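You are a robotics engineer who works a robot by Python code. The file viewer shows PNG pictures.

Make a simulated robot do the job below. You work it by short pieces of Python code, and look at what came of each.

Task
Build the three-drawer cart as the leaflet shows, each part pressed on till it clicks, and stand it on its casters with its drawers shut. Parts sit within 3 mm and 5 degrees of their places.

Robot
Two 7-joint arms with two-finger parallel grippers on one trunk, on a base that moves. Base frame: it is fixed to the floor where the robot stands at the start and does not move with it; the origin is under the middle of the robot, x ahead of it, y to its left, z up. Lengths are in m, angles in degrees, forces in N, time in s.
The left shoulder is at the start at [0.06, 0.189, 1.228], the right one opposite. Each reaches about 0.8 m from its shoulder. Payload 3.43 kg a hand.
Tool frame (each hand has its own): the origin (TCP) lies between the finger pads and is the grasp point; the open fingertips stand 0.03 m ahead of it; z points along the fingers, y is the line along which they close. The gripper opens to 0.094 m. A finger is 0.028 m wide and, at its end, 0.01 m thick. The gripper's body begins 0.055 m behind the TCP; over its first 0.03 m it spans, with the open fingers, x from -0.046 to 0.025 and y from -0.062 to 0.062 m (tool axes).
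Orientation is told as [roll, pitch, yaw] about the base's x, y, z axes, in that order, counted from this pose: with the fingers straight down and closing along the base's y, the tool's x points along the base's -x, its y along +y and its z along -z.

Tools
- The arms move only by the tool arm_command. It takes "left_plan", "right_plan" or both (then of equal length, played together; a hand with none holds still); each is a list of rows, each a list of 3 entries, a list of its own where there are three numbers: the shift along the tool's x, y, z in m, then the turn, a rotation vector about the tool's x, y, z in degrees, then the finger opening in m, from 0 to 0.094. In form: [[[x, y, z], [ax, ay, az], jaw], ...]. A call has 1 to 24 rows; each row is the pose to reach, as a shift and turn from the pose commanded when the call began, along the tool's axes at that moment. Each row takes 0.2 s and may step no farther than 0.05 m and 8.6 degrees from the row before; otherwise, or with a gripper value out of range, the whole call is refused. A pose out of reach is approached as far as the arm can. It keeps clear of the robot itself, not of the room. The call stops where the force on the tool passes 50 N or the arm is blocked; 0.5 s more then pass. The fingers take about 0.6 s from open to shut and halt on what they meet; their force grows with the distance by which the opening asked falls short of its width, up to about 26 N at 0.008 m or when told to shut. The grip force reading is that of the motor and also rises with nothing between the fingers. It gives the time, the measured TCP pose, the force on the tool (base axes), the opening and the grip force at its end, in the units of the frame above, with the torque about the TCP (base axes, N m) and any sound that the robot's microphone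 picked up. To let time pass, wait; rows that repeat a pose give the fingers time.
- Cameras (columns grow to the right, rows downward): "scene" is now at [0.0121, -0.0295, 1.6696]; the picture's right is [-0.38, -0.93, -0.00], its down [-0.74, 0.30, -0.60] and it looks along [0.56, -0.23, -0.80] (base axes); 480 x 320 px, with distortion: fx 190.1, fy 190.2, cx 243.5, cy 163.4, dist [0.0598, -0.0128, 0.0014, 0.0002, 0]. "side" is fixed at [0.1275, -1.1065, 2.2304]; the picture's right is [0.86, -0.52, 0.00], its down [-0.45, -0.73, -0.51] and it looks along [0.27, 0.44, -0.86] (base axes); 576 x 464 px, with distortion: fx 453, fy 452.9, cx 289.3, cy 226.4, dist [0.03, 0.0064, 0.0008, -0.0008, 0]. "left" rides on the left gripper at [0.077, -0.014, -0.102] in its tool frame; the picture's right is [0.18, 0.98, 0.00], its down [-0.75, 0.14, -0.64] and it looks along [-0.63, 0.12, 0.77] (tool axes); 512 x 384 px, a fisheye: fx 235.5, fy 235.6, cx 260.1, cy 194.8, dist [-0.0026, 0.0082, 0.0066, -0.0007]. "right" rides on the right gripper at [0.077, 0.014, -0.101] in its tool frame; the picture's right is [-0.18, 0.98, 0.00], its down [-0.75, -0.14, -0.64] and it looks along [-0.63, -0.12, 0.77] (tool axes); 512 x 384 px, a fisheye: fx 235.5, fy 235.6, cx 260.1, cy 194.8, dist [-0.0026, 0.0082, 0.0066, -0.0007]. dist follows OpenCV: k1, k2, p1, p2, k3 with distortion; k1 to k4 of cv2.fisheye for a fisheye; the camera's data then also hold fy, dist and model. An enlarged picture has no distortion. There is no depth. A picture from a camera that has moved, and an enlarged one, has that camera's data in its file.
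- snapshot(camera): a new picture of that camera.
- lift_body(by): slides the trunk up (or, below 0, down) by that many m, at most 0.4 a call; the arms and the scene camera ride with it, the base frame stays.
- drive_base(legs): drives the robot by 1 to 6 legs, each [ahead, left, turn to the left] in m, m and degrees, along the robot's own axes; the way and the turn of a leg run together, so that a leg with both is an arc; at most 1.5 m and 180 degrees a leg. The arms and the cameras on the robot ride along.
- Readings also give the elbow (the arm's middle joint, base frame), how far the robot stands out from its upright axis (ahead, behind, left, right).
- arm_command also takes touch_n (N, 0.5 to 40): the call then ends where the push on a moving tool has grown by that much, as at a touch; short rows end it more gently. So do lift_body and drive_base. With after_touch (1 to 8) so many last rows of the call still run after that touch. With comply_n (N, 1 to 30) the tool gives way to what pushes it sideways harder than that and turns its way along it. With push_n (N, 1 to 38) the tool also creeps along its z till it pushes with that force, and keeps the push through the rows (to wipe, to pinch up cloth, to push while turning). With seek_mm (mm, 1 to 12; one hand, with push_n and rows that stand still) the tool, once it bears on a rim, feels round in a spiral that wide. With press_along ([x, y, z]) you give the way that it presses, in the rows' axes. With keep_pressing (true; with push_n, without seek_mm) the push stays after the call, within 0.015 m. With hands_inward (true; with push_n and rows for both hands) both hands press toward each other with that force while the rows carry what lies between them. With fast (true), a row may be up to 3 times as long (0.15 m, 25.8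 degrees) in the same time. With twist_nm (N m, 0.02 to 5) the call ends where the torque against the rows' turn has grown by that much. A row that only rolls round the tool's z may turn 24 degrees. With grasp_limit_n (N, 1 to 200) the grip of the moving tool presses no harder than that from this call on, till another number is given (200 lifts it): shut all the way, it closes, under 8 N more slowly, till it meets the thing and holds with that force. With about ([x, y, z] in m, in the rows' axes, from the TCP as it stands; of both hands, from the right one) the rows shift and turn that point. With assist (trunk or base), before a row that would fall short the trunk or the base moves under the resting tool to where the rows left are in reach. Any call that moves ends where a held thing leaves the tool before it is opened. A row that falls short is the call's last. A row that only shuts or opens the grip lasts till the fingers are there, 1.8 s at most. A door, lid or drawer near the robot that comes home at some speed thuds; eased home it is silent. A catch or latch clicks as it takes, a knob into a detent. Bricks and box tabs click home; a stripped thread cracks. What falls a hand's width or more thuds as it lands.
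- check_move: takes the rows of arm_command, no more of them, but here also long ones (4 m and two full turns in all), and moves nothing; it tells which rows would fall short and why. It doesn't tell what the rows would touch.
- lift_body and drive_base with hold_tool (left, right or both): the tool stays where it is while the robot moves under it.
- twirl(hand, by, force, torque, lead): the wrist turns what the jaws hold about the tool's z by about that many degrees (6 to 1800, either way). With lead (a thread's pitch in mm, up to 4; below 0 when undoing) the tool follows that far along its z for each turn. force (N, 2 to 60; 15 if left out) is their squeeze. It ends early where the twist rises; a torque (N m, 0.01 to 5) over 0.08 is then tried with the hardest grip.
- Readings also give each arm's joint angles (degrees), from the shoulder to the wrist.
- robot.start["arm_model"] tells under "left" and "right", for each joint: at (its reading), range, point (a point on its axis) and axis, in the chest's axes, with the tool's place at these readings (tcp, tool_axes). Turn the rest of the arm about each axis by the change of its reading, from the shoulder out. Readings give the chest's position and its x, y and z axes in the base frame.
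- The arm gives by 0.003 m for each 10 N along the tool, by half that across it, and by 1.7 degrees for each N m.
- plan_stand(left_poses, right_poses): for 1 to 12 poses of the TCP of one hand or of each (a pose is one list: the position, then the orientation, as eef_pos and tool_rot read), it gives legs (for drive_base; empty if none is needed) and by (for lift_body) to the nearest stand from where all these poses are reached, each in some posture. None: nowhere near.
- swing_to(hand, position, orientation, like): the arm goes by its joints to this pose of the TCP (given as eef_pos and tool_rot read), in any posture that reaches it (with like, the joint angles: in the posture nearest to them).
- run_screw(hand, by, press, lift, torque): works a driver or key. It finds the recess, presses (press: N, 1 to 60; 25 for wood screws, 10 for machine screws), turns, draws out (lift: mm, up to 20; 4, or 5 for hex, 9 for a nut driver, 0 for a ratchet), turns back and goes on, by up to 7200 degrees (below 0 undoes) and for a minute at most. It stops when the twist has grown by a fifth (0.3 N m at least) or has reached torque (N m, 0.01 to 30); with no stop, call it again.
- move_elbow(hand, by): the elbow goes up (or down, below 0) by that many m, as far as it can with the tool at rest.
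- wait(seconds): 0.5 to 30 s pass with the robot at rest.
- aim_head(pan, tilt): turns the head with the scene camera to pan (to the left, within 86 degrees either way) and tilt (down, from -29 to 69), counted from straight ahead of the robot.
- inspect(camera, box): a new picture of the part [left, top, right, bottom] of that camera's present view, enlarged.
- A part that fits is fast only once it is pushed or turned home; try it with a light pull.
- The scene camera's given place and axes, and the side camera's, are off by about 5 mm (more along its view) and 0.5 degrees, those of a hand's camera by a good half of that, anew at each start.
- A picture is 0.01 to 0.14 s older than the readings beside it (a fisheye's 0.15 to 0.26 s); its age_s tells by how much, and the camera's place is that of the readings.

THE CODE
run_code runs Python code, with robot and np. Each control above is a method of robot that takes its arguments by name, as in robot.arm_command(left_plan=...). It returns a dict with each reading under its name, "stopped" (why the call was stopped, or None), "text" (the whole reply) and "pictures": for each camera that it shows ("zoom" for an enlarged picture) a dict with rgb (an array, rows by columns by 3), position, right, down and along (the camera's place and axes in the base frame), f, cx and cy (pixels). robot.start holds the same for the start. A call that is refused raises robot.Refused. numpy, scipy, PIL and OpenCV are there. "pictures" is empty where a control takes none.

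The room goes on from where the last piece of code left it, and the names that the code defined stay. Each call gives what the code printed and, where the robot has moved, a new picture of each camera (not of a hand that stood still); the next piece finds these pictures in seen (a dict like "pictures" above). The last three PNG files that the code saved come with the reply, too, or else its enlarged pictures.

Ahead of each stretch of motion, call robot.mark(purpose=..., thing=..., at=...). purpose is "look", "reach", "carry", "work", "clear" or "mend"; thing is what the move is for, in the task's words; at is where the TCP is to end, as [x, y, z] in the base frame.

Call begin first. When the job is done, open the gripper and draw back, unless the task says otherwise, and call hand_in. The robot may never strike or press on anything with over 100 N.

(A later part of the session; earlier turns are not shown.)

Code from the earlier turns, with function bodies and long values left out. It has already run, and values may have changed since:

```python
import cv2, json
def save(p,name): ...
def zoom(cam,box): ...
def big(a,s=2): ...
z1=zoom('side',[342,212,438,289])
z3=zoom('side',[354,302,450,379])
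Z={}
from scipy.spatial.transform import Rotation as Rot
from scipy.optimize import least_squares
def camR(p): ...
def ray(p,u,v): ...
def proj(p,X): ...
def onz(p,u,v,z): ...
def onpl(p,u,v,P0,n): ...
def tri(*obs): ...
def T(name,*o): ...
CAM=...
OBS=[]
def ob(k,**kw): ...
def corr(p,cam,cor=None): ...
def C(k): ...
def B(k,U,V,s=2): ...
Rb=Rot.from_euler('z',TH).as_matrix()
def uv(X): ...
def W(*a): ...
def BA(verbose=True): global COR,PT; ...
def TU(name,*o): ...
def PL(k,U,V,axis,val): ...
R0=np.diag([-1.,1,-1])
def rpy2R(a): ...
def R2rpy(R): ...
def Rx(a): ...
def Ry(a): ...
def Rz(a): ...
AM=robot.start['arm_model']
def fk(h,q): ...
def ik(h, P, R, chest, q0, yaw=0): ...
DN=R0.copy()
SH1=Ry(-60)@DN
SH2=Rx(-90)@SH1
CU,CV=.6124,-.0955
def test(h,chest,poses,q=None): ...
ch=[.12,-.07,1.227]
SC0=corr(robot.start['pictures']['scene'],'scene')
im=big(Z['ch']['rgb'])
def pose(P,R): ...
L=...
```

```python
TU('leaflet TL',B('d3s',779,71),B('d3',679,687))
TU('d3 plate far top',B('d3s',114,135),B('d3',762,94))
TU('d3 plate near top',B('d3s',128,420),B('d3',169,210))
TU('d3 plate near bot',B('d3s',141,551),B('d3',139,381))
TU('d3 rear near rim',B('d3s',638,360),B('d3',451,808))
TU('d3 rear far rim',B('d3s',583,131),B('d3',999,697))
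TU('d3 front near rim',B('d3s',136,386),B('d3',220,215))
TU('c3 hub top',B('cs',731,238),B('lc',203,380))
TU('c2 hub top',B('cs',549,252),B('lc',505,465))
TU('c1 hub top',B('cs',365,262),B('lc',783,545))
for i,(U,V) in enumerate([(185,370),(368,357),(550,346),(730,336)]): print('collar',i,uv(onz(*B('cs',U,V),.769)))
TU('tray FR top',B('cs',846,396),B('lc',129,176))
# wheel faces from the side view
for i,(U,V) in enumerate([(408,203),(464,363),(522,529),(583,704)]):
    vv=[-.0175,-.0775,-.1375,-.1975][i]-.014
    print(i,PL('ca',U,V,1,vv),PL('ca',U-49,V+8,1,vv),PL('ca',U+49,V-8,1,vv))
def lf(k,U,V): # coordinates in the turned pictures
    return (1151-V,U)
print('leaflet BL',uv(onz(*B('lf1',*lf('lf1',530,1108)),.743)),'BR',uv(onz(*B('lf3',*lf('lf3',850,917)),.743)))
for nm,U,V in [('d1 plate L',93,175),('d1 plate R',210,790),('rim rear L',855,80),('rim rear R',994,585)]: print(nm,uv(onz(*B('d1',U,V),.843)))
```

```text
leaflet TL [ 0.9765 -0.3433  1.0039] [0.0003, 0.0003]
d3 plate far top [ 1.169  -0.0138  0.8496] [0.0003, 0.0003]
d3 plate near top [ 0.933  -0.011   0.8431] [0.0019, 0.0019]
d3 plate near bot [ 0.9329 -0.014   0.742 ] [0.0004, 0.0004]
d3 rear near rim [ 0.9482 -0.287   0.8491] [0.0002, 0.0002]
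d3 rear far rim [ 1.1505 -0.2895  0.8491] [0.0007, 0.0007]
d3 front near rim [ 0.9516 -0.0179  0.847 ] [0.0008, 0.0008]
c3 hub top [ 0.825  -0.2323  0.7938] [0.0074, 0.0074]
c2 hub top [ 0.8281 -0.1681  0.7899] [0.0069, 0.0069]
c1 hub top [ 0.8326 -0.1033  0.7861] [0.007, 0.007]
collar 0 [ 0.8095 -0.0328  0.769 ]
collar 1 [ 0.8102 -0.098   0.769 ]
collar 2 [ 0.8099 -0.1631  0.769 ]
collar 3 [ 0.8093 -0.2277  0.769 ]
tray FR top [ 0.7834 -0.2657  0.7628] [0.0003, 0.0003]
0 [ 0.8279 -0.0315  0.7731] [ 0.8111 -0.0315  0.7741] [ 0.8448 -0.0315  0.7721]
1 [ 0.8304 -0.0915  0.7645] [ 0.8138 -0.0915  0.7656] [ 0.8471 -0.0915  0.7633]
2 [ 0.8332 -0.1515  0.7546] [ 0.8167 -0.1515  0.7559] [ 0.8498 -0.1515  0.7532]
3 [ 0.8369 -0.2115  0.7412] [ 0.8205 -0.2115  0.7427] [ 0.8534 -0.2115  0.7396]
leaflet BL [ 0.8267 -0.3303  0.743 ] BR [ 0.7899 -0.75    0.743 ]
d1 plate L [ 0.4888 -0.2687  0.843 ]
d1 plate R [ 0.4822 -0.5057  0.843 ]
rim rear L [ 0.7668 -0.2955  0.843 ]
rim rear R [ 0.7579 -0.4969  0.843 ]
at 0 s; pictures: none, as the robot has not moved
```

```python
from scipy.spatial.transform import Slerp
ST=dict(robot.start); LOG=[]
def upd(r,show=True):
    global ST
    ST.update({k:v for k,v in r.items() if k not in('pictures',)}); LOG.append({k:v for k,v in r.items() if k!='pictures'})
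    if show:
        t=[l for l in r['text'].split('\n') if not any(l.startswith(k+':') for k in r)]
        print('t=%.1f'%r.get('clock',-1),'stopped:',r['stopped'],'|',' / '.join(t))
        for k in r:
            if 'sound' in k or 'heard' in k: print('  ',k,r[k])
    return r
def cur(h): return uv(ST[h+'_eef_pos']),Rb.T@rpy2R(ST[h+'_tool_rot'])
def show(*hs):
    for h in hs or ('left','right'):
        P,R=cur(h); print(' ',h,P,'rpy',R2rpy(R).round(1),'F',uv(ST[h+'_force']).round(1),'T',uv(ST[h+'_ft_torque']).round(2),'w',ST[h+'_width'],'g',ST[h+'_grasp_force'],'q',ST[h+'_joint angles'])
    print('  chest',uv(ST['chest position']),'base',uv(list(ST['robot x, y, heading'][:2])+[0])[:2],round(ST['robot x, y, heading'][2]+17.3,1))
def chest(): return uv(ST['chest position'])
def hdg(): a=np.array(ST['chest axes'][0]); return np.degrees(np.arctan2(a[1],a[0]))+17.3
def mark(p,t,at): robot.mark(purpose=p,thing=t,at=[round(float(x),4) for x in W(at)])
def leg(u,v,hd=0):
    x,y,h0=ST['robot x, y, heading']; d=(Rz(-h0)@(W(u,v,0)-[x,y,0]))[:2]; th=np.radians(hd-17.3-h0)
    if abs(th)>1e-4:
        M=np.array([[np.sin(th),-(1-np.cos(th))],[1-np.cos(th),np.sin(th)]])/th; d=np.linalg.solve(M,d)
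    return [float(d[0]),float(d[1]),float(np.degrees(th))]
JAW={'left':.094,'right':.094}
def dense(P0,Rs0,j0,wps,blend):
    # wps: (P,R,jaw); returns a densely sampled path with rounded corners
    Ps=[np.array(P0,float)];Rs=[Rs0];Js=[j0]
    for w in wps:
        Ps.append(np.array(w[0],float)); Rs.append(Rs[-1] if len(w)<2 or w[1] is None else w[1]); Js.append(Js[-1] if len(w)<3 or w[2] is None else w[2])
    cost=[max(np.linalg.norm(Ps[i+1]-Ps[i])/.047,np.degrees(Rot.from_matrix(Rs[i].T@Rs[i+1]).magnitude())/8.0,1e-3) for i in range(len(Ps)-1)]
    s=np.r_[0,np.cumsum(cost)]; sl=Slerp(s,Rot.from_matrix(Rs)); Ps=np.array(Ps)
    def at(t):
        b=min(blend,t,s[-1]-t); tt=np.clip(t+np.linspace(-b,b,9),0,s[-1])
        return np.array([np.interp(tt,s,Ps[:,k]).mean() for k in range(3)]),sl(tt).mean().as_matrix(),float(np.interp(t,s,Js))
    return at,s[-1]
def ease(n,a=2.0,b=2.5):
    w=np.minimum(1,np.minimum((np.arange(n)+1)/a,(n-np.arange(n))/b)); return np.cumsum(w)/w.sum(),w.sum()
def plan(paths,speed=1.,blend=.6,n=None):
    D={h:dense(*cur(h),JAW[h],w,blend) for h,w in paths.items()}
    L=max(d[1] for d in D.values())/speed
    if n is None:
        n=1
        while ease(n)[1]<L: n+=1
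    fr=ease(n)[0]
    return {h:[d[0](min(f,1)*d[1]) for f in fr] for h,d in D.items()}
def rel(P0,Rr,seq):
    return [[[float(x) for x in Rr.T@(P-P0)],[float(x) for x in np.degrees(Rot.from_matrix(Rr.T@R).as_rotvec())],float(np.clip(j,0,.094))] for P,R,j in seq]
def sim(h,seq,ch=None,yaw=None,verbose=False):
    q=np.array(ST[h+'_joint angles'],float); ch=chest() if ch is None else np.array(ch); yaw=hdg() if yaw is None else yaw; worst=0;out=[]
    for P,R,j in seq:
        q,e=ik(h,P,R,ch,q,yaw); worst=max(worst,e); pts=fk(h,q)[2]@Rz(yaw).T+ch; out.append(pts)
        if verbose: print(P.round(3),q.round(0),round(e,1),pts[3].round(2),pts[5].round(2))
    print(' sim',h,len(seq),'rows, worst',round(worst,1),'end q',q.round(0)); return out
def chk(seqs):
    kw={}
    for h,s in seqs.items():
        s2=s if len(s)<=24 else [s[int(round(i))] for i in np.linspace(0,len(s)-1,24)]
        kw[h+'_plan']=rel(*cur(h),s2)
    t=robot.check_move(**kw)['text']; print(' check:',t); return t
def play(seqs,**kw):
    n=len(next(iter(seqs.values()))); k=int(np.ceil(n/24)); cuts=np.linspace(0,n,k+1).round().astype(int)
    for a,b in zip(cuts[:-1],cuts[1:]):
        r=upd(robot.arm_command(**{h+'_plan':rel(*cur(h),s[a:b]) for h,s in seqs.items()},**kw))
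        for h,s in seqs.items(): JAW[h]=s[b-1][2]
        if r['stopped']: break
    return r
def go(speed=1.,blend=.6,kw={},n=None,**paths):
    r=play(plan(paths,speed,blend,n),**kw); show(*paths); return r
mark('reach','side frames',[.45,.015,1.10])
l=leg(.11,-.07); print(l)
r=upd(robot.drive_base(legs=[l])); show()
r=upd(robot.aim_head(pan=0,tilt=56)); print(r['text'])
```

```text
[0.09895775261211633, -0.08535262860441627, -17.1]
t=1.8 stopped: None | 
  left [0.4486 0.0177 1.1003] rpy [0.2 0.1 0.7] F [ 0.2 -0.3  0. ] T [-0.    0.01 -0.03] w 0.094 g 0.2 q [-20.5, 7.1, 18.6, 120.7, 0.1, 33.5, 20.4]
  right [ 0.4213 -0.3415  1.0754] rpy [0.  0.1 0.7] F [ 0.5 -0.6  0.7] T [ 0.03 -0.01  0.  ] w 0.0941 g 0.0 q [19.3, 5.6, 21.1, 128.5, 0.0, 24.9, -19.3]
  chest [ 0.1105 -0.0712  1.227 ] base [ 0.1082 -0.0686] 0.4
t=3.1 stopped: None | 
clock: 3.1
left_eef_pos: [0.4323, -0.1143, 1.1007]
left_tool_rot: [0.1, 0.0, -16.6]
left_force: [0.2, 0.5, 0.2]
left_ft_torque: [-0.03, 0.02, 0.01]
left_width: 0.094
left_grasp_force: 0.2
left_joint angles: [-20.5, 7.0, 18.6, 120.8, 0.1, 33.5, 20.4]
left_elbow: [0.291, -0.0071, 1.516]
right_eef_pos: [0.3016, -0.4493, 1.0757]
right_tool_rot: [0.0, 0.0, -16.6]
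right_force: [0.8, -1.1, 0.0]
right_ft_torque: [0.0, 0.02, -0.01]
right_width: 0.0941
right_grasp_force: 0.1
right_joint angles: [19.3, 5.5, 21.1, 128.6, 0.0, 24.9, -19.3]
right_elbow: [0.1834, -0.363, 1.5123]
trunk travel left (down, up): [-0.8, 0.19]
robot x, y, heading: [0.0828, -0.0976, -16.9]
stands out: [0.392, 0.262, 0.273, 0.338]
chest position: [0.0844, -0.0994, 1.2283]
chest axes: [[0.9585, -0.2851, -0.0009], [0.2851, 0.9585, 0.0005], [0.0007, -0.0008, 1.0]]
head pan, tilt: [0.0, 56.1]
at 3 s; pictures: scene, right, left, side
```

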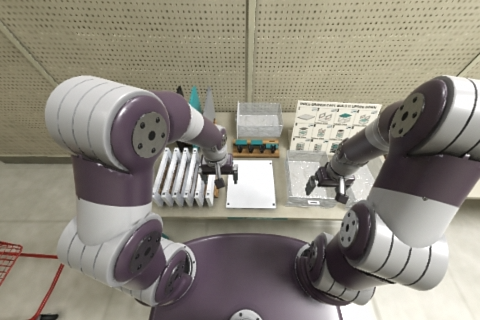

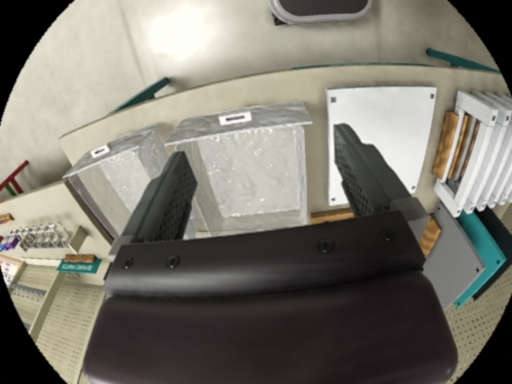

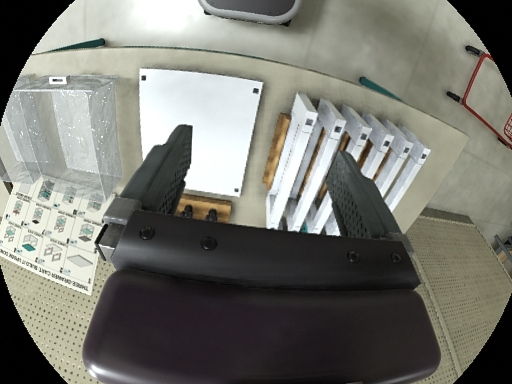

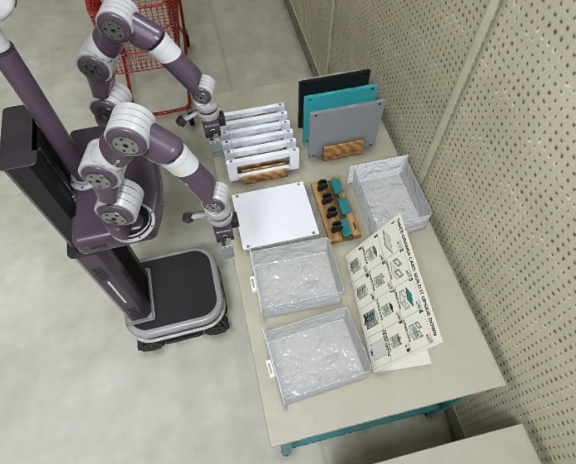

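```python
SZ={'side':(576,464),'scene':(480,320),'left':(512,384),'right':(512,384)}
SHOT={k:(CAM[k],0) for k in CAM}; NZ=[0]
def snap(cam):
    return robot.snapshot(camera=cam)['pictures'][cam]
def zat(cam,Pb,half=None,key=None,S=None):
    # enlarged picture round a bench-axes point
    S=snap(cam) if S is None else S
    U,V=proj(corr(S,cam),W(Pb))[0]; w,h=SZ[cam]
    hw=half or w/12; hh=hw*h/w if cam in('side','scene') else hw
    U=np.clip(U,hw,w-hw);V=np.clip(V,hh,h-hh)
    z=zoom(cam,[int(round(U-hw)),int(round(V-hh)),int(round(U+hw)),int(round(V+hh))])
    if key is None: NZ[0]+=1; key='z%d'%NZ[0]
    Z[key]=z;CAM[key]=cam;SHOT[key]=(cam,ST['clock']); return key
def hole(k,Pb,size=.0105,minc=35):
    q=C(k); im=cv2.GaussianBlur(Z[k]['rgb'].astype(np.float32).mean(2),(0,0),.6)
    cs=proj(q,[W(np.array(Pb)+[a*size/2,b*size/2,0]) for a,b in((-1,-1),(1,-1),(1,1),(-1,1))]); c0=cs.mean(0)
    A=cv2.contourArea(cs.astype(np.float32)); r=int(np.abs(cs-c0).max()*1.0+q['f']*.005/np.linalg.norm(W(Pb)-q['position']))+3
    x0,y0=int(c0[0])-r,int(c0[1])-r
    if x0<0 or y0<0 or x0+2*r>=im.shape[1] or y0+2*r>=im.shape[0]: return None
    sub=cv2.resize(im[y0:y0+2*r+1,x0:x0+2*r+1],None,fx=4,fy=4,interpolation=cv2.INTER_CUBIC)
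    hi=np.percentile(sub,80); m0=np.zeros(sub.shape,np.uint8); cv2.fillConvexPoly(m0,((cs-[x0,y0])*4+1.5).astype(np.int32),1)
    lo=np.percentile(sub[m0>0],35)
    if hi-lo<minc: return None
    n,lab,st,cen=cv2.connectedComponentsWithStats((sub<hi-.38*(hi-lo)).astype(np.uint8))
    best=None
    for i in range(1,n):
        x,y,w,h,a=st[i]
        if x==0 or y==0 or x+w==sub.shape[1] or y+h==sub.shape[0]: continue
        if .6<a/16/A<1.5: best=(cen[i]-1.5)/4+[x0,y0],a/16/A
    return best
def addholes(cam,names,half=None):
    S=snap(cam)
    for n in names:
        k=zat(cam,uv(PT[n]),half,S=S); b=hole(k,uv(PT[n]))
        if b is None: print(cam,n,'-'); continue
        P=uv(onz(C(k),*b[0],PT[n][2])); print(cam,n,((P-uv(PT[n]))*1000)[:2].round(1),round(b[1],2))
        OBS.append((n,k,b[0][0]*2+.5,b[0][1]*2+.5))
addholes('left',['hFL','hFR','hBL','fn0','fn1','fn3','fn4','fn5'],half=32)
addholes('right',['hFL','hFR','hBR','hBL','fn0','fn1','fn2','fb0'],half=32)
addholes('scene',['hFL','hFR','hBL','hBR','fn0','fn1','fn2','fn3','fn4','fb2','fb3','fb4'])
```

```text
left hFL [ 0.2 -0.6] 1.07
left hFR [ 0.4 -0.4] 1.08
left hBL [ 0.1 -0.4] 1.06
left fn0 [ 0.2 -0.7] 1.09
left fn1 [ 0.4 -0.9] 1.09
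left fn3 [ 0.5 -0.9] 1.1
left fn4 [ 0.5 -1. ] 1.09
left fn5 [-0.1 -0.6] 1.08
right hFL [-0.4  1.8] 1.07
right hFR [-0.3  2.1] 1.07
right hBR [-1.   1.7] 1.04
right hBL [-0.7  1.6] 1.05
right fn0 [-1.   0.5] 1.09
right fn1 [-0.7  0.1] 1.04
right fn2 [-0.7  0.2] 1.08
right fb0 [-1.3  0.6] 1.05
scene hFL [ 0.2 -0.4] 1.09
scene hFR [ 0.2 -0.4] 1.08
scene hBL -
scene hBR [ 0.3 -0.4] 1.08
scene fn0 [-0.1 -0.3] 1.11
scene fn1 [ 0.2 -0.5] 1.11
scene fn2 [ 0.  -0.2] 1.14
scene fn3 [ 0.1 -0.4] 1.12
scene fn4 [ 0.4 -0.4] 1.12
scene fb2 [ 0.1 -0.6] 1.08
scene fb3 [-0.3 -0.9] 1.09
scene fb4 [ 0.1 -0.7] 1.08
at 3 s; pictures: 063_zoom.png, 064_zoom.png, 065_zoom.png
```

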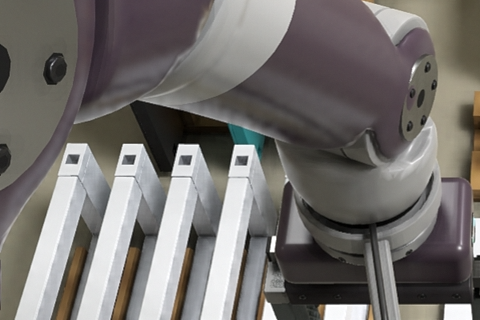

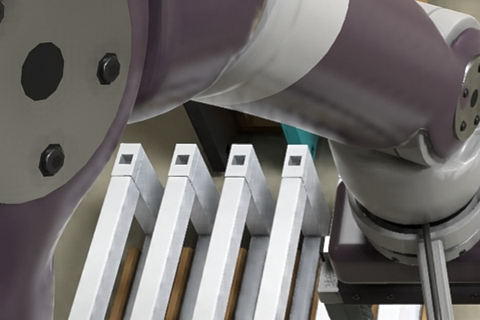

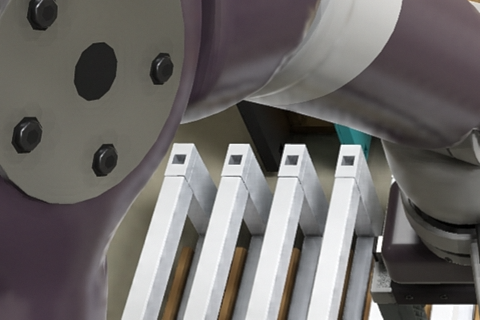

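```python
def nopic(): save(np.zeros((2,2,3),np.uint8),'n.png')
S=snap('left'); P,R=cur('left'); print(R.T@(uv(S['position'])-P))
CMD={h:cur(h) for h in('left','right')}
CMD['left']=((cur('left')[0]+np.array([.4486,.0177,1.1003]))/2,cur('left')[1])
RES={'left':[],'right':[]}
def plan(paths,speed=1.,blend=.6,n=None):
    D={h:dense(*CMD[h],JAW[h],w,blend) for h,w in paths.items()}
    L=max(d[1] for d in D.values())/speed
    if n is None:
        n=1
        while ease(n)[1]<L: n+=1
    fr=ease(n)[0]
    return {h:[d[0](min(f,1)*d[1]) for f in fr] for h,d in D.items()}
def chk(seqs):
    kw={}
    for h,s in seqs.items():
        s2=s if len(s)<=24 else [s[int(round(i))] for i in np.linspace(0,len(s)-1,24)]
        kw[h+'_plan']=rel(*CMD[h],s2)
    t=robot.check_move(**kw)['text']; print(' check:',t); return t
def play(seqs,**kw):
    n=len(next(iter(seqs.values()))); k=int(np.ceil(n/24)); cuts=np.linspace(0,n,k+1).round().astype(int)
    for a,b in zip(cuts[:-1],cuts[1:]):
        r=upd(robot.arm_command(**{h+'_plan':rel(*CMD[h],s[a:b]) for h,s in seqs.items()},**kw))
        for h,s in seqs.items():
            JAW[h]=s[b-1][2]; P,R=cur(h); e=P-s[b-1][0]; er=np.degrees(Rot.from_matrix(R@s[b-1][1].T).as_rotvec())
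            print('  off',h,(e*1000).round(1),er.round(2))
            if r['stopped'] or 'push_n' in kw or 'comply_n' in kw or np.linalg.norm(e)>.012: CMD[h]=(P,R)
            else: CMD[h]=s[b-1][:2]
        if r['stopped']: break
    return r
FR=Ry(-15)@DN
FU=.6153; FV=[.1066+.05*i for i in range(6)]
sq=plan({'left':[([.57,.17,1.0],FR,.045),([FU,FV[2],.93],FR,.036),([FU,FV[2],.905],FR,.036)]},speed=.9)
sim('left',sq['left']); chk(sq)
mark('reach','side frame',[FU,FV[2],.855])
play(sq); show('left')
k=zat('left',[FU-.03,FV[2],.86],half=110); save(big(Z[k]['rgb'],1.5),'a.png')
```

```text
[ 0.0758 -0.0142 -0.1028]
 sim left 10 rows, worst 0.0 end q [ 12.  43.  35.  79.  23.   8. -35.]
 check: every row is in reach
t=6.2 stopped: None | 
  off left [0.  4.5 0.7] [-0.39 -0.   -0.  ]
  left [0.6153 0.2111 0.9057] rpy [ -0.4 -15.    0.1] F [-0.9 -0.5  0. ] T [ 0.02 -0.03 -0.02] w 0.0365 g 0.0 q [12.2, 43.1, 35.0, 79.7, 25.9, 8.4, -38.2]
  chest [ 0.1109 -0.0688  1.228 ] base [ 0.1081 -0.0686] 0.4
at 6 s; pictures: scene, left, side, a.png
```

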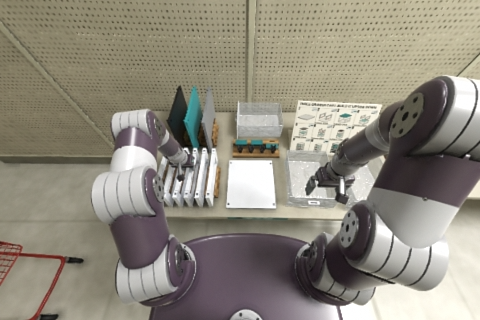

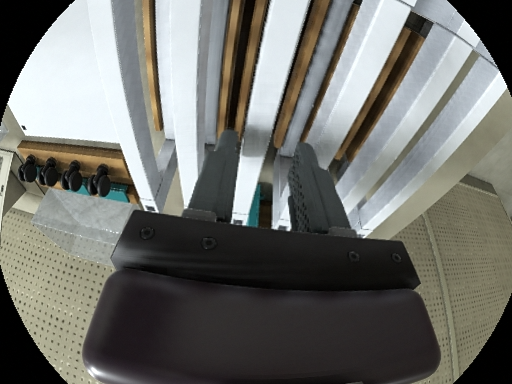

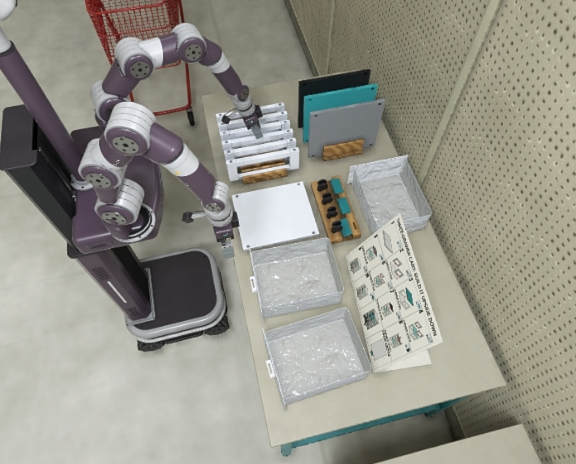

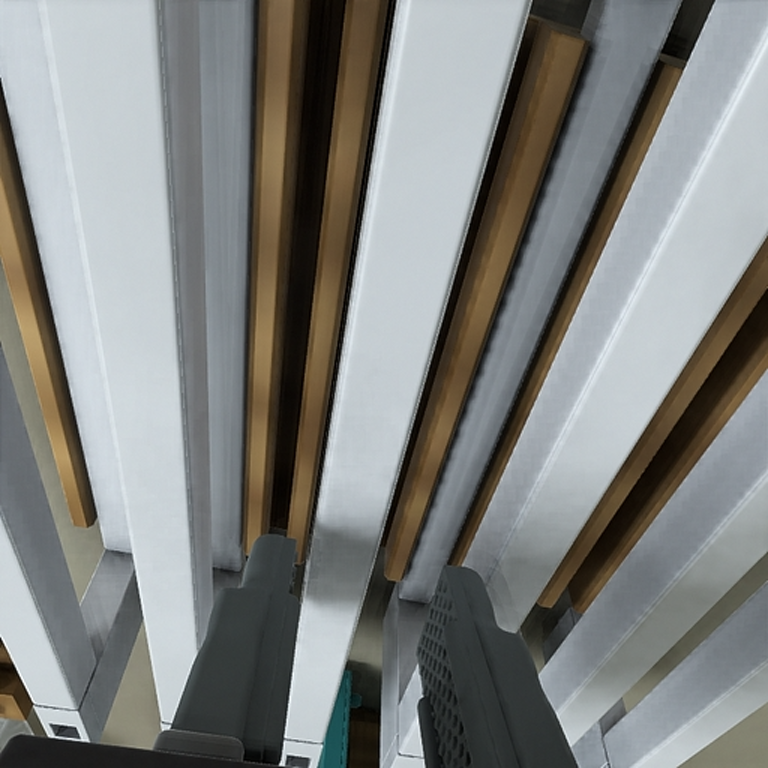

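```python
HE={'left':[],'right':[]}
def he(h,S,pos,rot):
    R=rpy2R(rot); HE[h].append((R.T@(np.array(S['position'])-pos),R.T@camR(S)))
for h in HE: he(h,robot.start['pictures'][h],np.array(robot.start[h+'_eef_pos']),robot.start[h+'_tool_rot'])
he('left',S,np.array(LOG[1]['left_eef_pos']),LOG[1]['left_tool_rot'])
he('left',snap('left'),np.array(ST['left_eef_pos']),ST['left_tool_rot'])
he('right',snap('right'),np.array(ST['right_eef_pos']),ST['right_tool_rot'])
for h in HE:
    for t,R in HE[h]: print(h,t,Rot.from_matrix(R).as_euler('xyz',degrees=True).round(2))
r=robot.snapshot(camera='left'); print(r['text'])
for h in ('left',):
    p,R,_=fk(h,ST[h+'_joint angles']); A=np.array(ST['chest axes']).T; print(uv(A@p+ST['chest position']),R2rpy(Rb.T@A@R))
addholes('left',['fb1','fb2','fb0','hBL','hBR'],half=32)
addholes('scene',['hFL','hFR','hBL','hBR','fn0','fn1','fn2','fb0','fb1'])
nopic()
```

```text
left [ 0.0773 -0.0142 -0.1035] [-39.86  -0.08  79.49]
left [ 0.0758 -0.0142 -0.1028] [-39.83  -0.12  79.32]
left [ 0.0769 -0.0137 -0.1019] [-39.9    0.02  79.5 ]
right [ 0.0775  0.0149 -0.1012] [-39.95   0.03 100.47]
right [ 0.0752  0.0132 -0.1018] [-39.84   0.07 100.59]
taken
[0.6153 0.2107 0.9073] [ -0.3547 -15.0394  -0.0243]
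left fb1 -
left fb2 -
left fb0 [ 0.3 -0.7] 1.05
left hBL -
left hBR [ 0.8 -1.3] 1.07
scene hFL [-0.  -0.3] 1.1
scene hFR [ 0.1 -0.5] 1.06
scene hBL [ 0.4 -0.5] 1.08
scene hBR [ 0.3 -0.5] 1.06
scene fn0 [-0.2 -0.3] 1.1
scene fn1 [ 0.1 -0.5] 1.1
scene fn2 [-0.  -0.3] 1.11
scene fb0 [ 0.  -0.7] 1.06
scene fb1 [-0.1 -0.3] 1.06
at 6 s; pictures: none, as the robot has not moved
```

```python
def true(h,add=True):
    S=snap(h)
    if add: he(h,S,np.array(ST[h+'_eef_pos']),ST[h+'_tool_rot'])
    t=np.mean([a for a,b in HE[h]]+[np.array([.077,-.014,-.102] if h=='left' else [.077,.014,-.101])]*4,axis=0)
    Rr=Rot.from_matrix([b for a,b in HE[h]]).mean().as_matrix()
    R=Rot.from_matrix(camR(S)@Rr.T).as_matrix(); return uv(np.array(S['position'])-R@t),Rb.T@R
def rebase(*hs):
    for h in hs or('left','right'): CMD[h]=true(h)
def play(seqs,**kw):
    n=len(next(iter(seqs.values()))); k=int(np.ceil(n/24)); cuts=np.linspace(0,n,k+1).round().astype(int)
    for a,b in zip(cuts[:-1],cuts[1:]):
        r=upd(robot.arm_command(**{h+'_plan':rel(*CMD[h],s[a:b]) for h,s in seqs.items()},**kw))
        for h,s in seqs.items():
            JAW[h]=s[b-1][2]; P,R=true(h); e=P-s[b-1][0]; er=np.degrees(Rot.from_matrix(R@s[b-1][1].T).as_rotvec())
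            print('  off',h,(e*1000).round(1),er.round(2)); CMD[h]=(P,R)
        if r['stopped']: break
    return r
def show(*hs):
    for h in hs or ('left','right'):
        P,R=true(h,False); print(' ',h,P,'rpy',R2rpy(R).round(1),'F',uv(ST[h+'_force']).round(1),'T',uv(ST[h+'_ft_torque']).round(2),'w',ST[h+'_width'],'g',ST[h+'_grasp_force'],'q',np.round(ST[h+'_joint angles']).astype(int).tolist())
def hold(h,jaw,n=1): return [(CMD[h][0],CMD[h][1],jaw)]*n
CMD['left']=true('left',False); print(CMD['left'][0])
sq=plan({'left':[([FU,FV[2]-.0003,.885],FR),([FU,FV[2]-.0003,.855],FR)]},speed=.45)
play(sq); show('left')
r=play({'left':hold('left',0.,1)}); show('left'); print(r['text'])
k=zat('left',[FU+.03,FV[2],.86],half=70); save(big(Z[k]['rgb'],1.5),'a.png')
```

```text
[0.6155 0.2115 0.9053]
t=7.5 stopped: None | 
  off left [-2.8 -4.5  0.6] [ 0.17  0.15 -0.09]
  left [0.6125 0.2018 0.8556] rpy [  0.2 -14.8  -0.1] F [-0.8 -0.7 -0.9] T [0.01 0.01 0.03] w 0.0365 g 0.1 q [11, 49, 41, 71, 30, 6, -42]
t=8.0 stopped: None | 
  off left [ 0.3 -0.1  0.3] [-0.01  0.05 -0.02]
  left [0.6128 0.2017 0.8559] rpy [  0.2 -14.8  -0.2] F [-0.5 -0.3  0.8] T [-0.04 -0.02  0.03] w 0.0218 g 26.0 q [11, 49, 41, 71, 30, 6, -41]
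clock: 8.0
left_eef_pos: [0.6456, 0.0097, 0.8566]
left_tool_rot: [0.2, -14.7, -17.6]
left_force: [-0.6, -0.1, 0.8]
left_mean force: [0.03, -0.32, 0.36]
left_ft_torque: [-0.04, -0.01, 0.03]
left_width: 0.0218
left_grasp_force: 26.0
left_joint angles: [10.8, 48.9, 40.6, 71.0, 30.2, 5.6, -41.4]
left_elbow: [0.4726, 0.037, 1.2977]
right_eef_pos: [0.2997, -0.4488, 1.0768]
right_tool_rot: [-0.1, 0.0, -16.6]
right_force: [0.4, 0.6, 0.3]
right_mean force: [0.06, 0.07, 0.3]
right_ft_torque: [0.03, -0.03, 0.03]
right_width: 0.0941
right_grasp_force: 0.1
right_joint angles: [19.3, 5.4, 21.1, 128.7, 0.0, 24.8, -19.3]
right_elbow: [0.1816, -0.3639, 1.5128]
left joints allow a turn about the tool's z of: [150.0, -310.0]
trunk travel left (down, up): [-0.8, 0.19]
robot x, y, heading: [0.0828, -0.0976, -16.9]
stands out: [0.538, 0.262, 0.315, 0.337]
chest position: [0.0854, -0.0988, 1.228]
chest axes: [[0.9585, -0.2851, -0.0016], [0.2851, 0.9585, 0.0], [0.0015, -0.0005, 1.0]]
head pan, tilt: [0.0, 56.1]
at 8 s; pictures: scene, left, side, a.png
```

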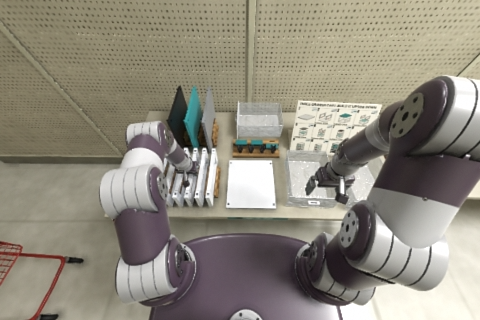

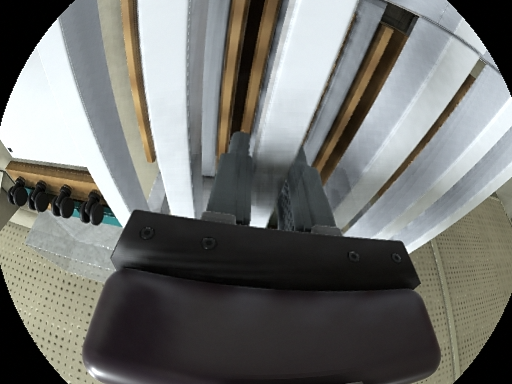

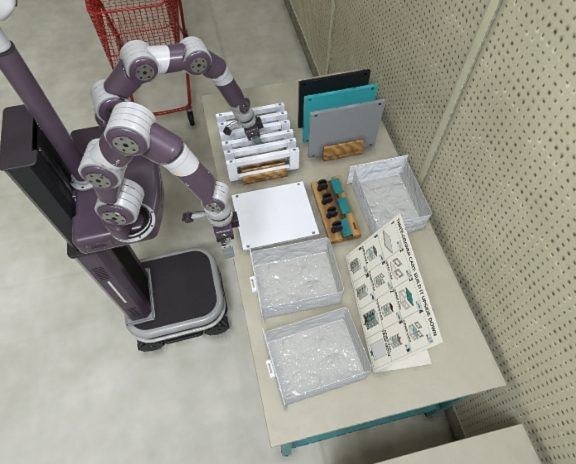

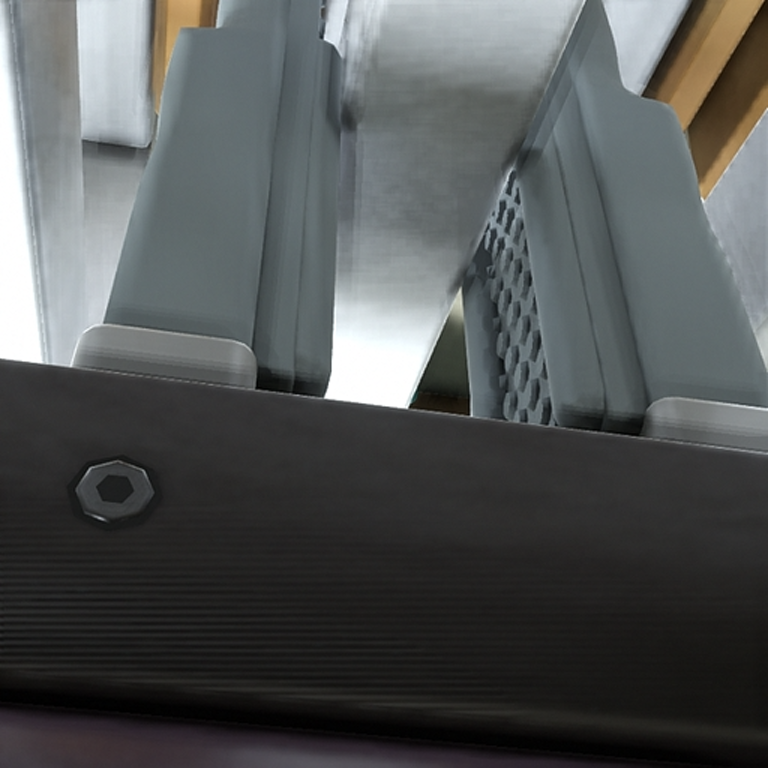

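```python
k=zat('side',[FU,FV[2],.86],half=48); im=big(Z[k]['rgb'])
for n in ('fn2','fb2','fn1','fb1','fn3','fb3'):
    b=hole(k,uv(PT[n])); 
    if b: print(n,uv(onz(C(k),*b[0],PT[n][2]))-uv(PT[n]),b[1])
save(im,'a.png')
k=zat('scene',[FU,FV[2],.86],half=40)
for n in ('fn2','fb2','fn1','fb1','fn3','fb3'):
    b=hole(k,uv(PT[n])); 
    if b: print(n,uv(onz(C(k),*b[0],PT[n][2]))-uv(PT[n]),b[1])
save(big(Z[k]['rgb']),'b.png')
```

```text
fn2 [-0.0001 -0.0027 -0.    ] 1.1431427468801125
fb2 [ 0.0001 -0.0023  0.    ] 1.1291846461733899
fn1 [-0.0001 -0.0003  0.    ] 1.1146916994058047
fb1 [-0.0001  0.0003  0.    ] 1.1061585151464215
fb3 [-0.0005 -0.0001  0.    ] 1.1119785239460234
fn2 [ 0.0002 -0.0031  0.    ] 1.152307344233029
fb2 [ 0.    -0.003  0.   ] 1.0887789156779963
fn1 [ 0.0001 -0.0004  0.    ] 1.0886110096947157
fb1 [-0.0001 -0.0003  0.    ] 1.0603617878065503
fn3 [ 0.0004 -0.0005  0.    ] 1.1101356496596628
at 8 s; pictures: a.png, b.png
```

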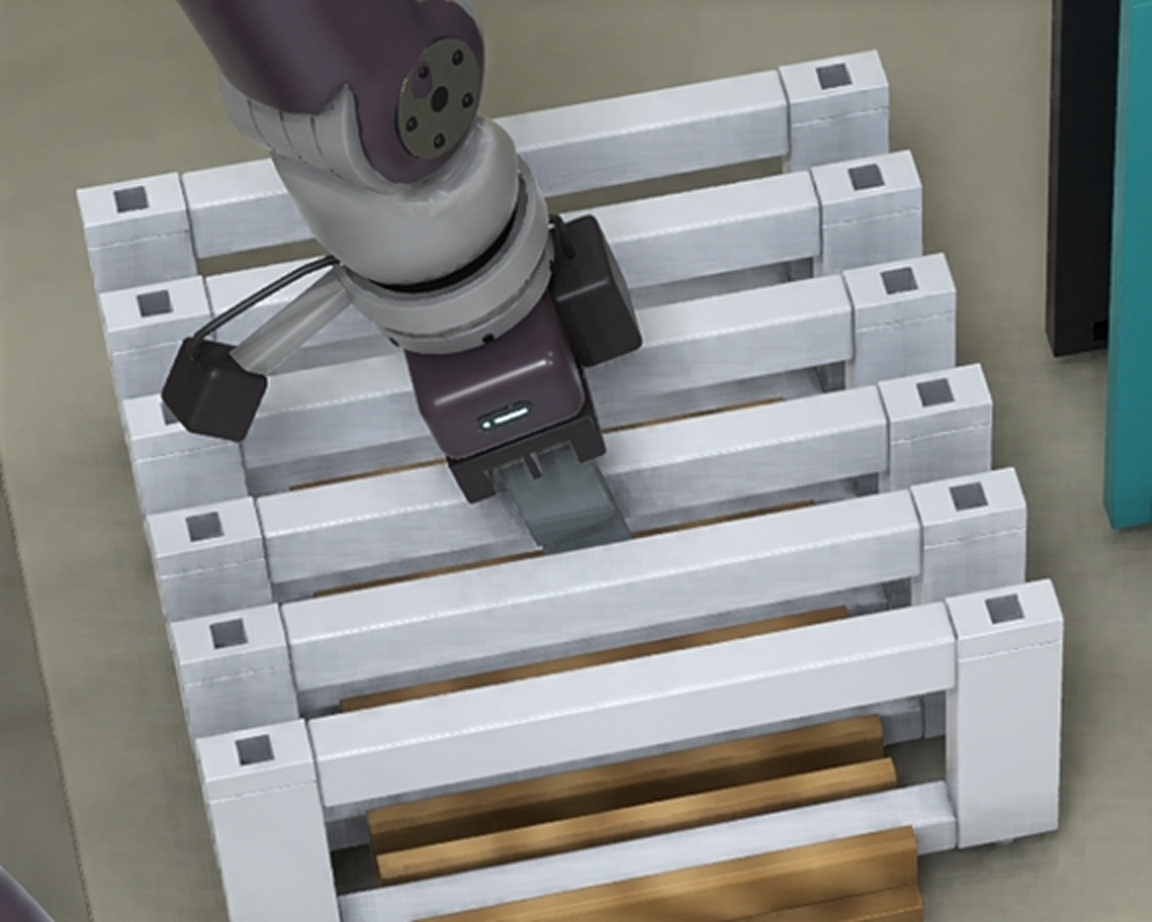

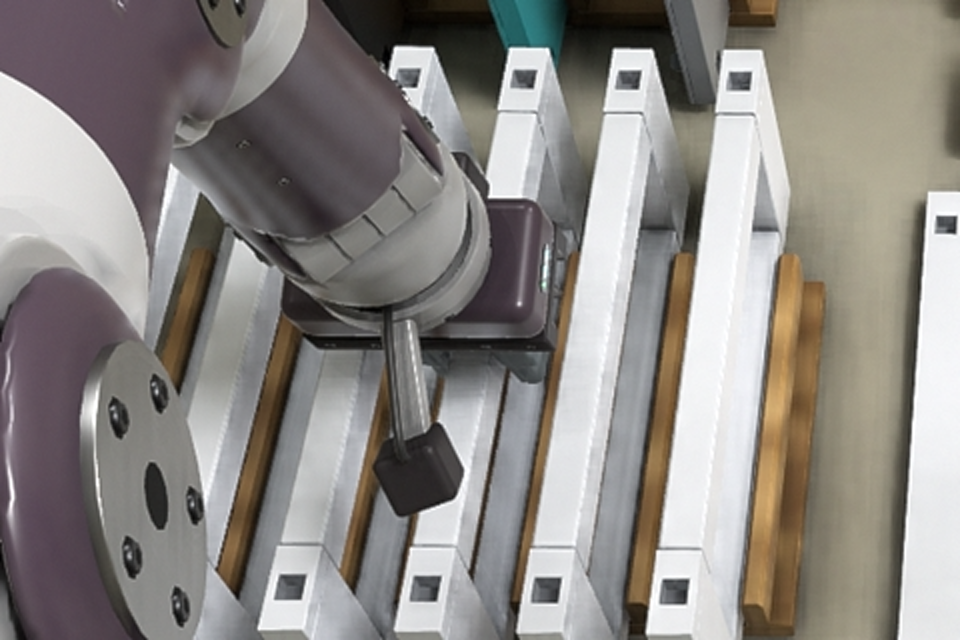

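```python
def play(seqs,**kw):
    n=len(next(iter(seqs.values()))); k=int(np.ceil(n/24)); cuts=np.linspace(0,n,k+1).round().astype(int)
    for a,b in zip(cuts[:-1],cuts[1:]):
        r=upd(robot.arm_command(**{h+'_plan':rel(*CMD[h],s[a:b]) for h,s in seqs.items()},**kw))
        for h,s in seqs.items():
            JAW[h]=s[b-1][2]; P,R=true(h); e=P-s[b-1][0]; er=np.degrees(Rot.from_matrix(R@s[b-1][1].T).as_rotvec())
            print('  off',h,(e*1000).round(1),er.round(2))
            CMD[h]=(P,R) if (r['stopped'] or 'push_n' in kw or 'comply_n' in kw or np.linalg.norm(e)>.012) else s[b-1][:2]
        if r['stopped']: break
    return r
P,R=CMD['left']
tgt=np.array([.6098,-.2128,.872])
sq=plan({'left':[(P+[0,.001,.05],FR),(P+[0,0,.145],FR),([.61,.04,1.0],FR),(tgt+[0,0,.04],FR),(tgt,FR)]},speed=.85,blend=.5)
sim('left',sq['left']); chk(sq)
mark('carry','side frame',tgt-[0,0,.017])
r=play(sq); show('left')
k1=zat('side',[CU,-.21,.80],half=48); save(big(Z[k1]['rgb']),'a.png')
k2=zat('scene',[CU,-.21,.80],half=40); save(big(Z[k2]['rgb']),'b.png')
k3=zat('right',[.487,-.21,.76],half=30); save(big(Z[k3]['rgb'],1.5),'c.png')
```

```text
sim left 17 rows, worst 0.0 end q [-41.  70.  19.  50. -19.  31.  56.]
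 check: every row is in reach
t=12.5 stopped: None | 
  off left [ 3.1  0.6 -1.7] [ 0.26 -0.25  0.33]
  left [ 0.6129 -0.2122  0.8703] rpy [  0.3 -15.3   0.3] F [-0.5 -0.1 -1. ] T [-0.04  0.02  0.02] w 0.0218 g 25.8 q [-41, 71, 17, 51, -20, 31, 57]
at 13 s; pictures: scene, left, side, a.png, b.png, c.png
```

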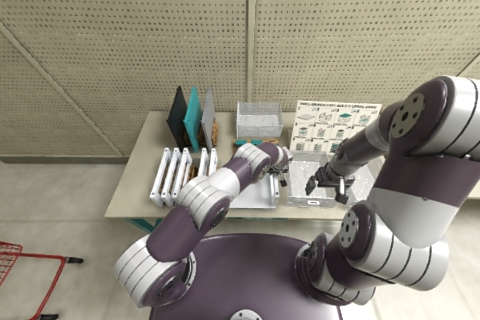

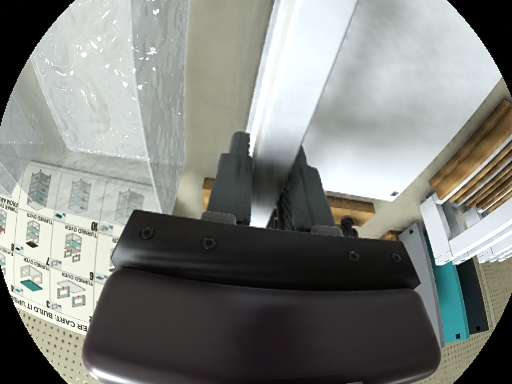

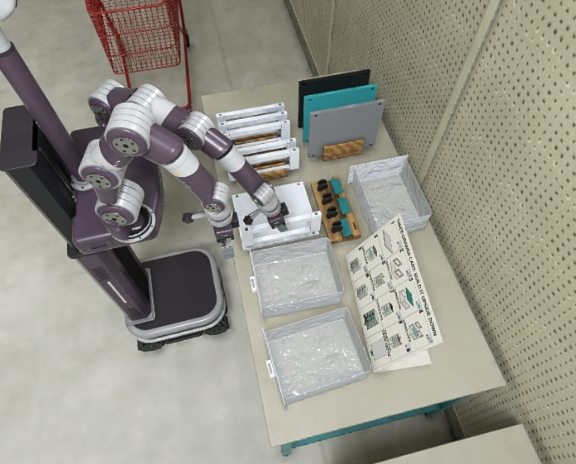

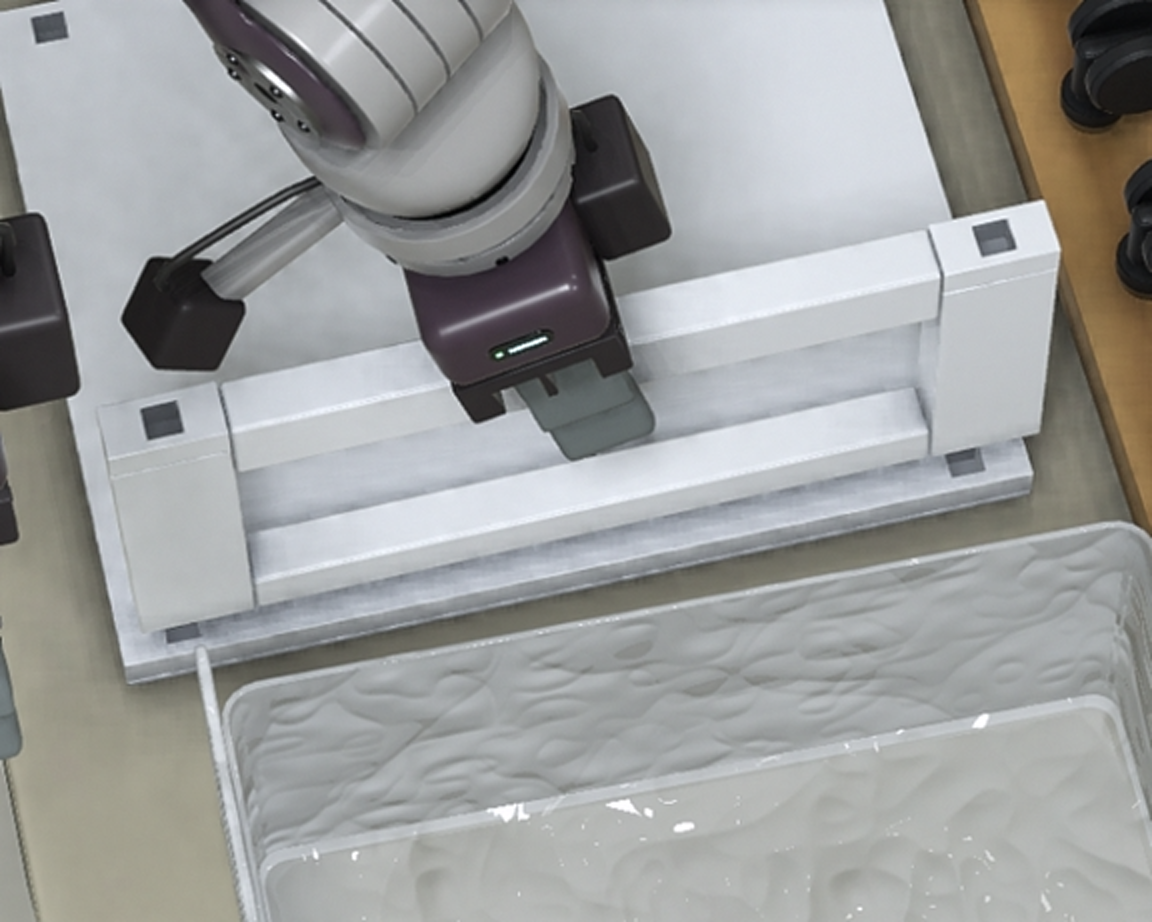

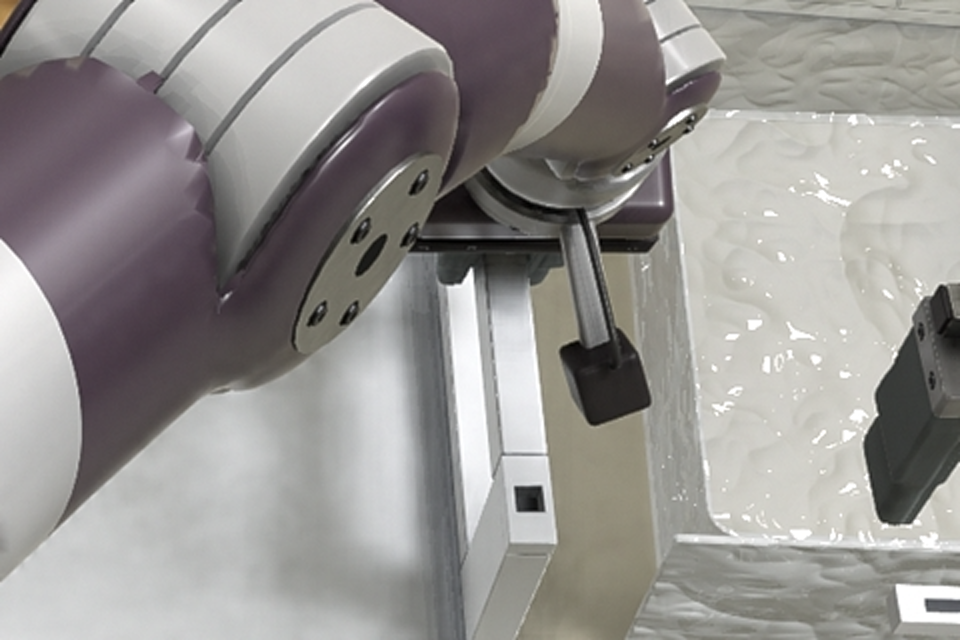

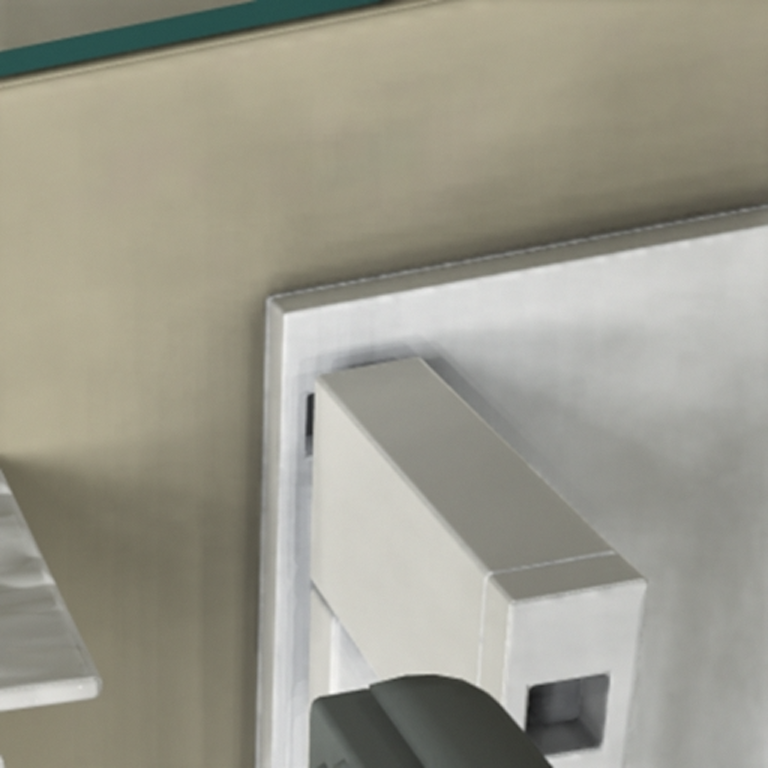

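```python
BA()
for n in ['hFL','hBL','hBR','hFR','fn0','fb0','fn3','fb3','tN']: print(n,uv(PT[n]))
def hole3(ks,Pb,**kw):
    o=[]
    for k in ks:
        b=hole(k,Pb,.011,**kw)
        if b: o.append((C(k),*b[0]))
    if len(o)>=2:
        X,e=tri(*o); return uv(X),e
    if len(o)==1: return uv(onz(*o[0],Pb[2])),'one view'
    return None
print(hole3([k1,k2],[.490,-.211,.877])); print(hole3([k1],[.740,-.209,.878]))
TU('near bottom right',B(k1,142,633),B(k3,316,375,1.5))
TU('near top right',B(k1,108,459),B(k3,513,601,1.5),B(k2,555,543))
TU('near top left',B(k1,100,405),B(k3,646,581,1.5),B(k2,510,542))
print(PL(k1,1041,430,1,-.2185),PL(k1,1059,249,1,-.2185),PL(k1,142,633,1,-.2205))
nopic()
```

```text
cost 88.07644834108396 260 max 2.008923278644517
side [-4.6294  0.9229  1.2146] [-0.0706 -0.0446 -0.1376]
scene [-4.2435 -1.6147 -7.0383] [-0.1065  0.0247  0.0991]
left [-3.4272  0.9342 -1.0255] [0.0184 0.1527 0.155 ]
right [-2.7602 -1.6486  4.753 ] [-0.0202  0.1576  0.2764]
sd hFL [0.0006 0.0009 0.0012]
hFL [0.4883 0.0178 0.753 ]
hBL [0.7382 0.0174 0.7532]
hBR [ 0.7373 -0.2127  0.7532]
hFR [ 0.4875 -0.2121  0.7533]
fn0 [0.4917 0.1051 0.8627]
fb0 [0.7416 0.1046 0.8633]
fn3 [0.4919 0.2554 0.8627]
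fb3 [0.7424 0.2547 0.8629]
tN [0.8113 0.2228 1.0008]
(array([ 0.4915, -0.2122,  0.8769]), [0.0001, 0.0001])
(array([ 0.7416, -0.2099,  0.878 ]), 'one view')
near bottom right [ 0.4748 -0.2218  0.7714] [0.0001, 0.0001]
near top right [ 0.4747 -0.2213  0.8756] [0.0009, 0.0016, 0.0009]
near top left [ 0.4751 -0.2041  0.8763] [0.0012, 0.0016, 0.0009]
[ 0.76   -0.2185  0.7723] [ 0.759  -0.2185  0.8783] [ 0.4748 -0.2205  0.7688]
at 13 s; pictures: none, as the robot has not moved
```

```python
def nudge(h,d=(0,0,0),rot=(0,0,0),jaw=None,n=2,about=None,**kw):
    P,R=CMD[h]; seq=[]
    for f in np.arange(1,n+1)/n:
        Q=Rot.from_rotvec(np.radians(rot)*f).as_matrix(); c0=P if about is None else np.array(about)
        seq.append((c0+Q@(P-c0)+np.array(d)*f,Q@R,JAW[h] if jaw is None else jaw))
    r=play({h:seq},**kw); show(h); return r
nudge('left',[-.004,-.001,-.003],[-.2,.5,-.5],n=2)
k1=zat('side',[CU,-.21,.80],half=48); k2=zat('scene',[CU,-.21,.80],half=40)
print(hole3([k1,k2],[.488,-.212,.874])); print(hole3([k1],[.738,-.212,.874])); nopic()
```

```text
t=13.4 stopped: None | 
  off left [ 4.6  1.2 -0.6] [ 0.07 -0.17  0.31]
  left [ 0.6104 -0.2126  0.8684] rpy [ -0.1 -14.7  -0.2] F [-0.9  0.  -0.4] T [-0.01 -0.   -0.01] w 0.0218 g 26.0 q [-41, 71, 17, 52, -19, 30, 56]
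(array([ 0.4879, -0.2123,  0.8757]), [0.0, 0.0])
(array([ 0.7382, -0.2114,  0.874 ]), 'one view')
at 13 s; pictures: scene, left, side
```

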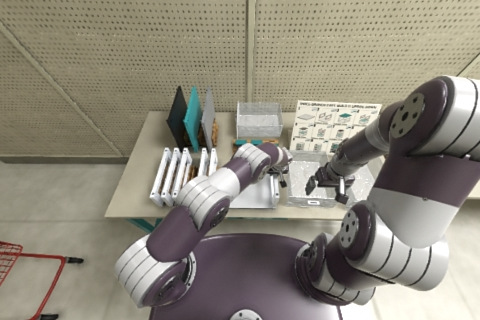

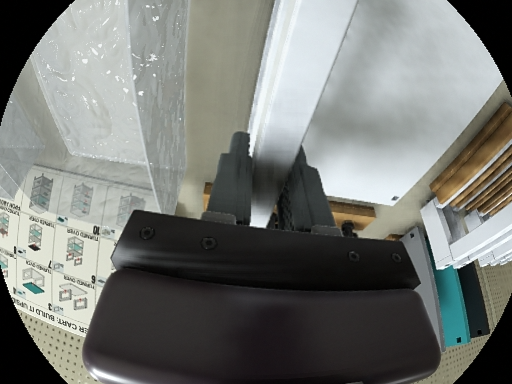

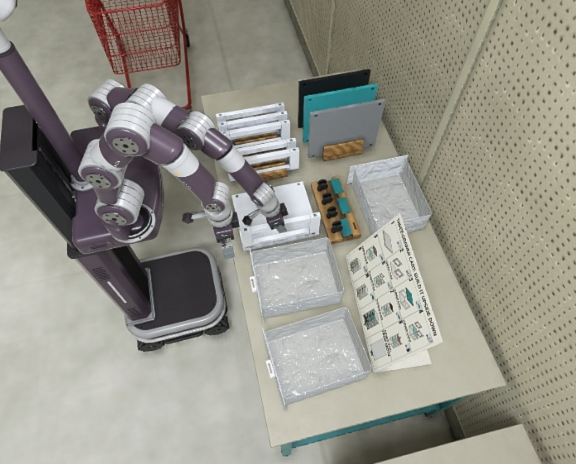

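```python
mark('work','side frame',[.61,-.2126,.855])
r=nudge('left',[0,0,-.018],n=6,touch_n=10); print(r['text'].split('head pan')[1], [k for k in r if k not in robot.start])
print(hole3([zat('side',[CU,-.21,.80],half=48),zat('scene',[CU,-.21,.80],half=40)],[.488,-.212,.865])); nopic()
```

```text
t=15.2 stopped: stopped in row 6 (left hand): the force on the tool changed by as much as was asked; the commanded pose now lies on the row's line, as far along as the tool got | 
   heard snap
  off left [4.5 0.4 6.4] [-0.11 -0.18  0.28]
  left [ 0.6102 -0.2133  0.8574] rpy [ -0.3 -14.7  -0.1] F [ 0.8 -0.4  0.8] T [-0.04 -0.17  0.03] w 0.0217 g 26.3 q [-41, 73, 17, 50, -19, 30, 56]
, tilt: [0.0, 56.1]
heard: snap
stopped in row 6 (left hand): the force on the tool changed by as much as was asked; the commanded pose now lies on the row's line, as far along as the tool got ["left joints allow a turn about the tool's z of", 'heard', 'stopped in row 6 (left hand)']
(array([ 0.488 , -0.2134,  0.8655]), [0.0001, 0.0001])
at 15 s; pictures: scene, left, side
```

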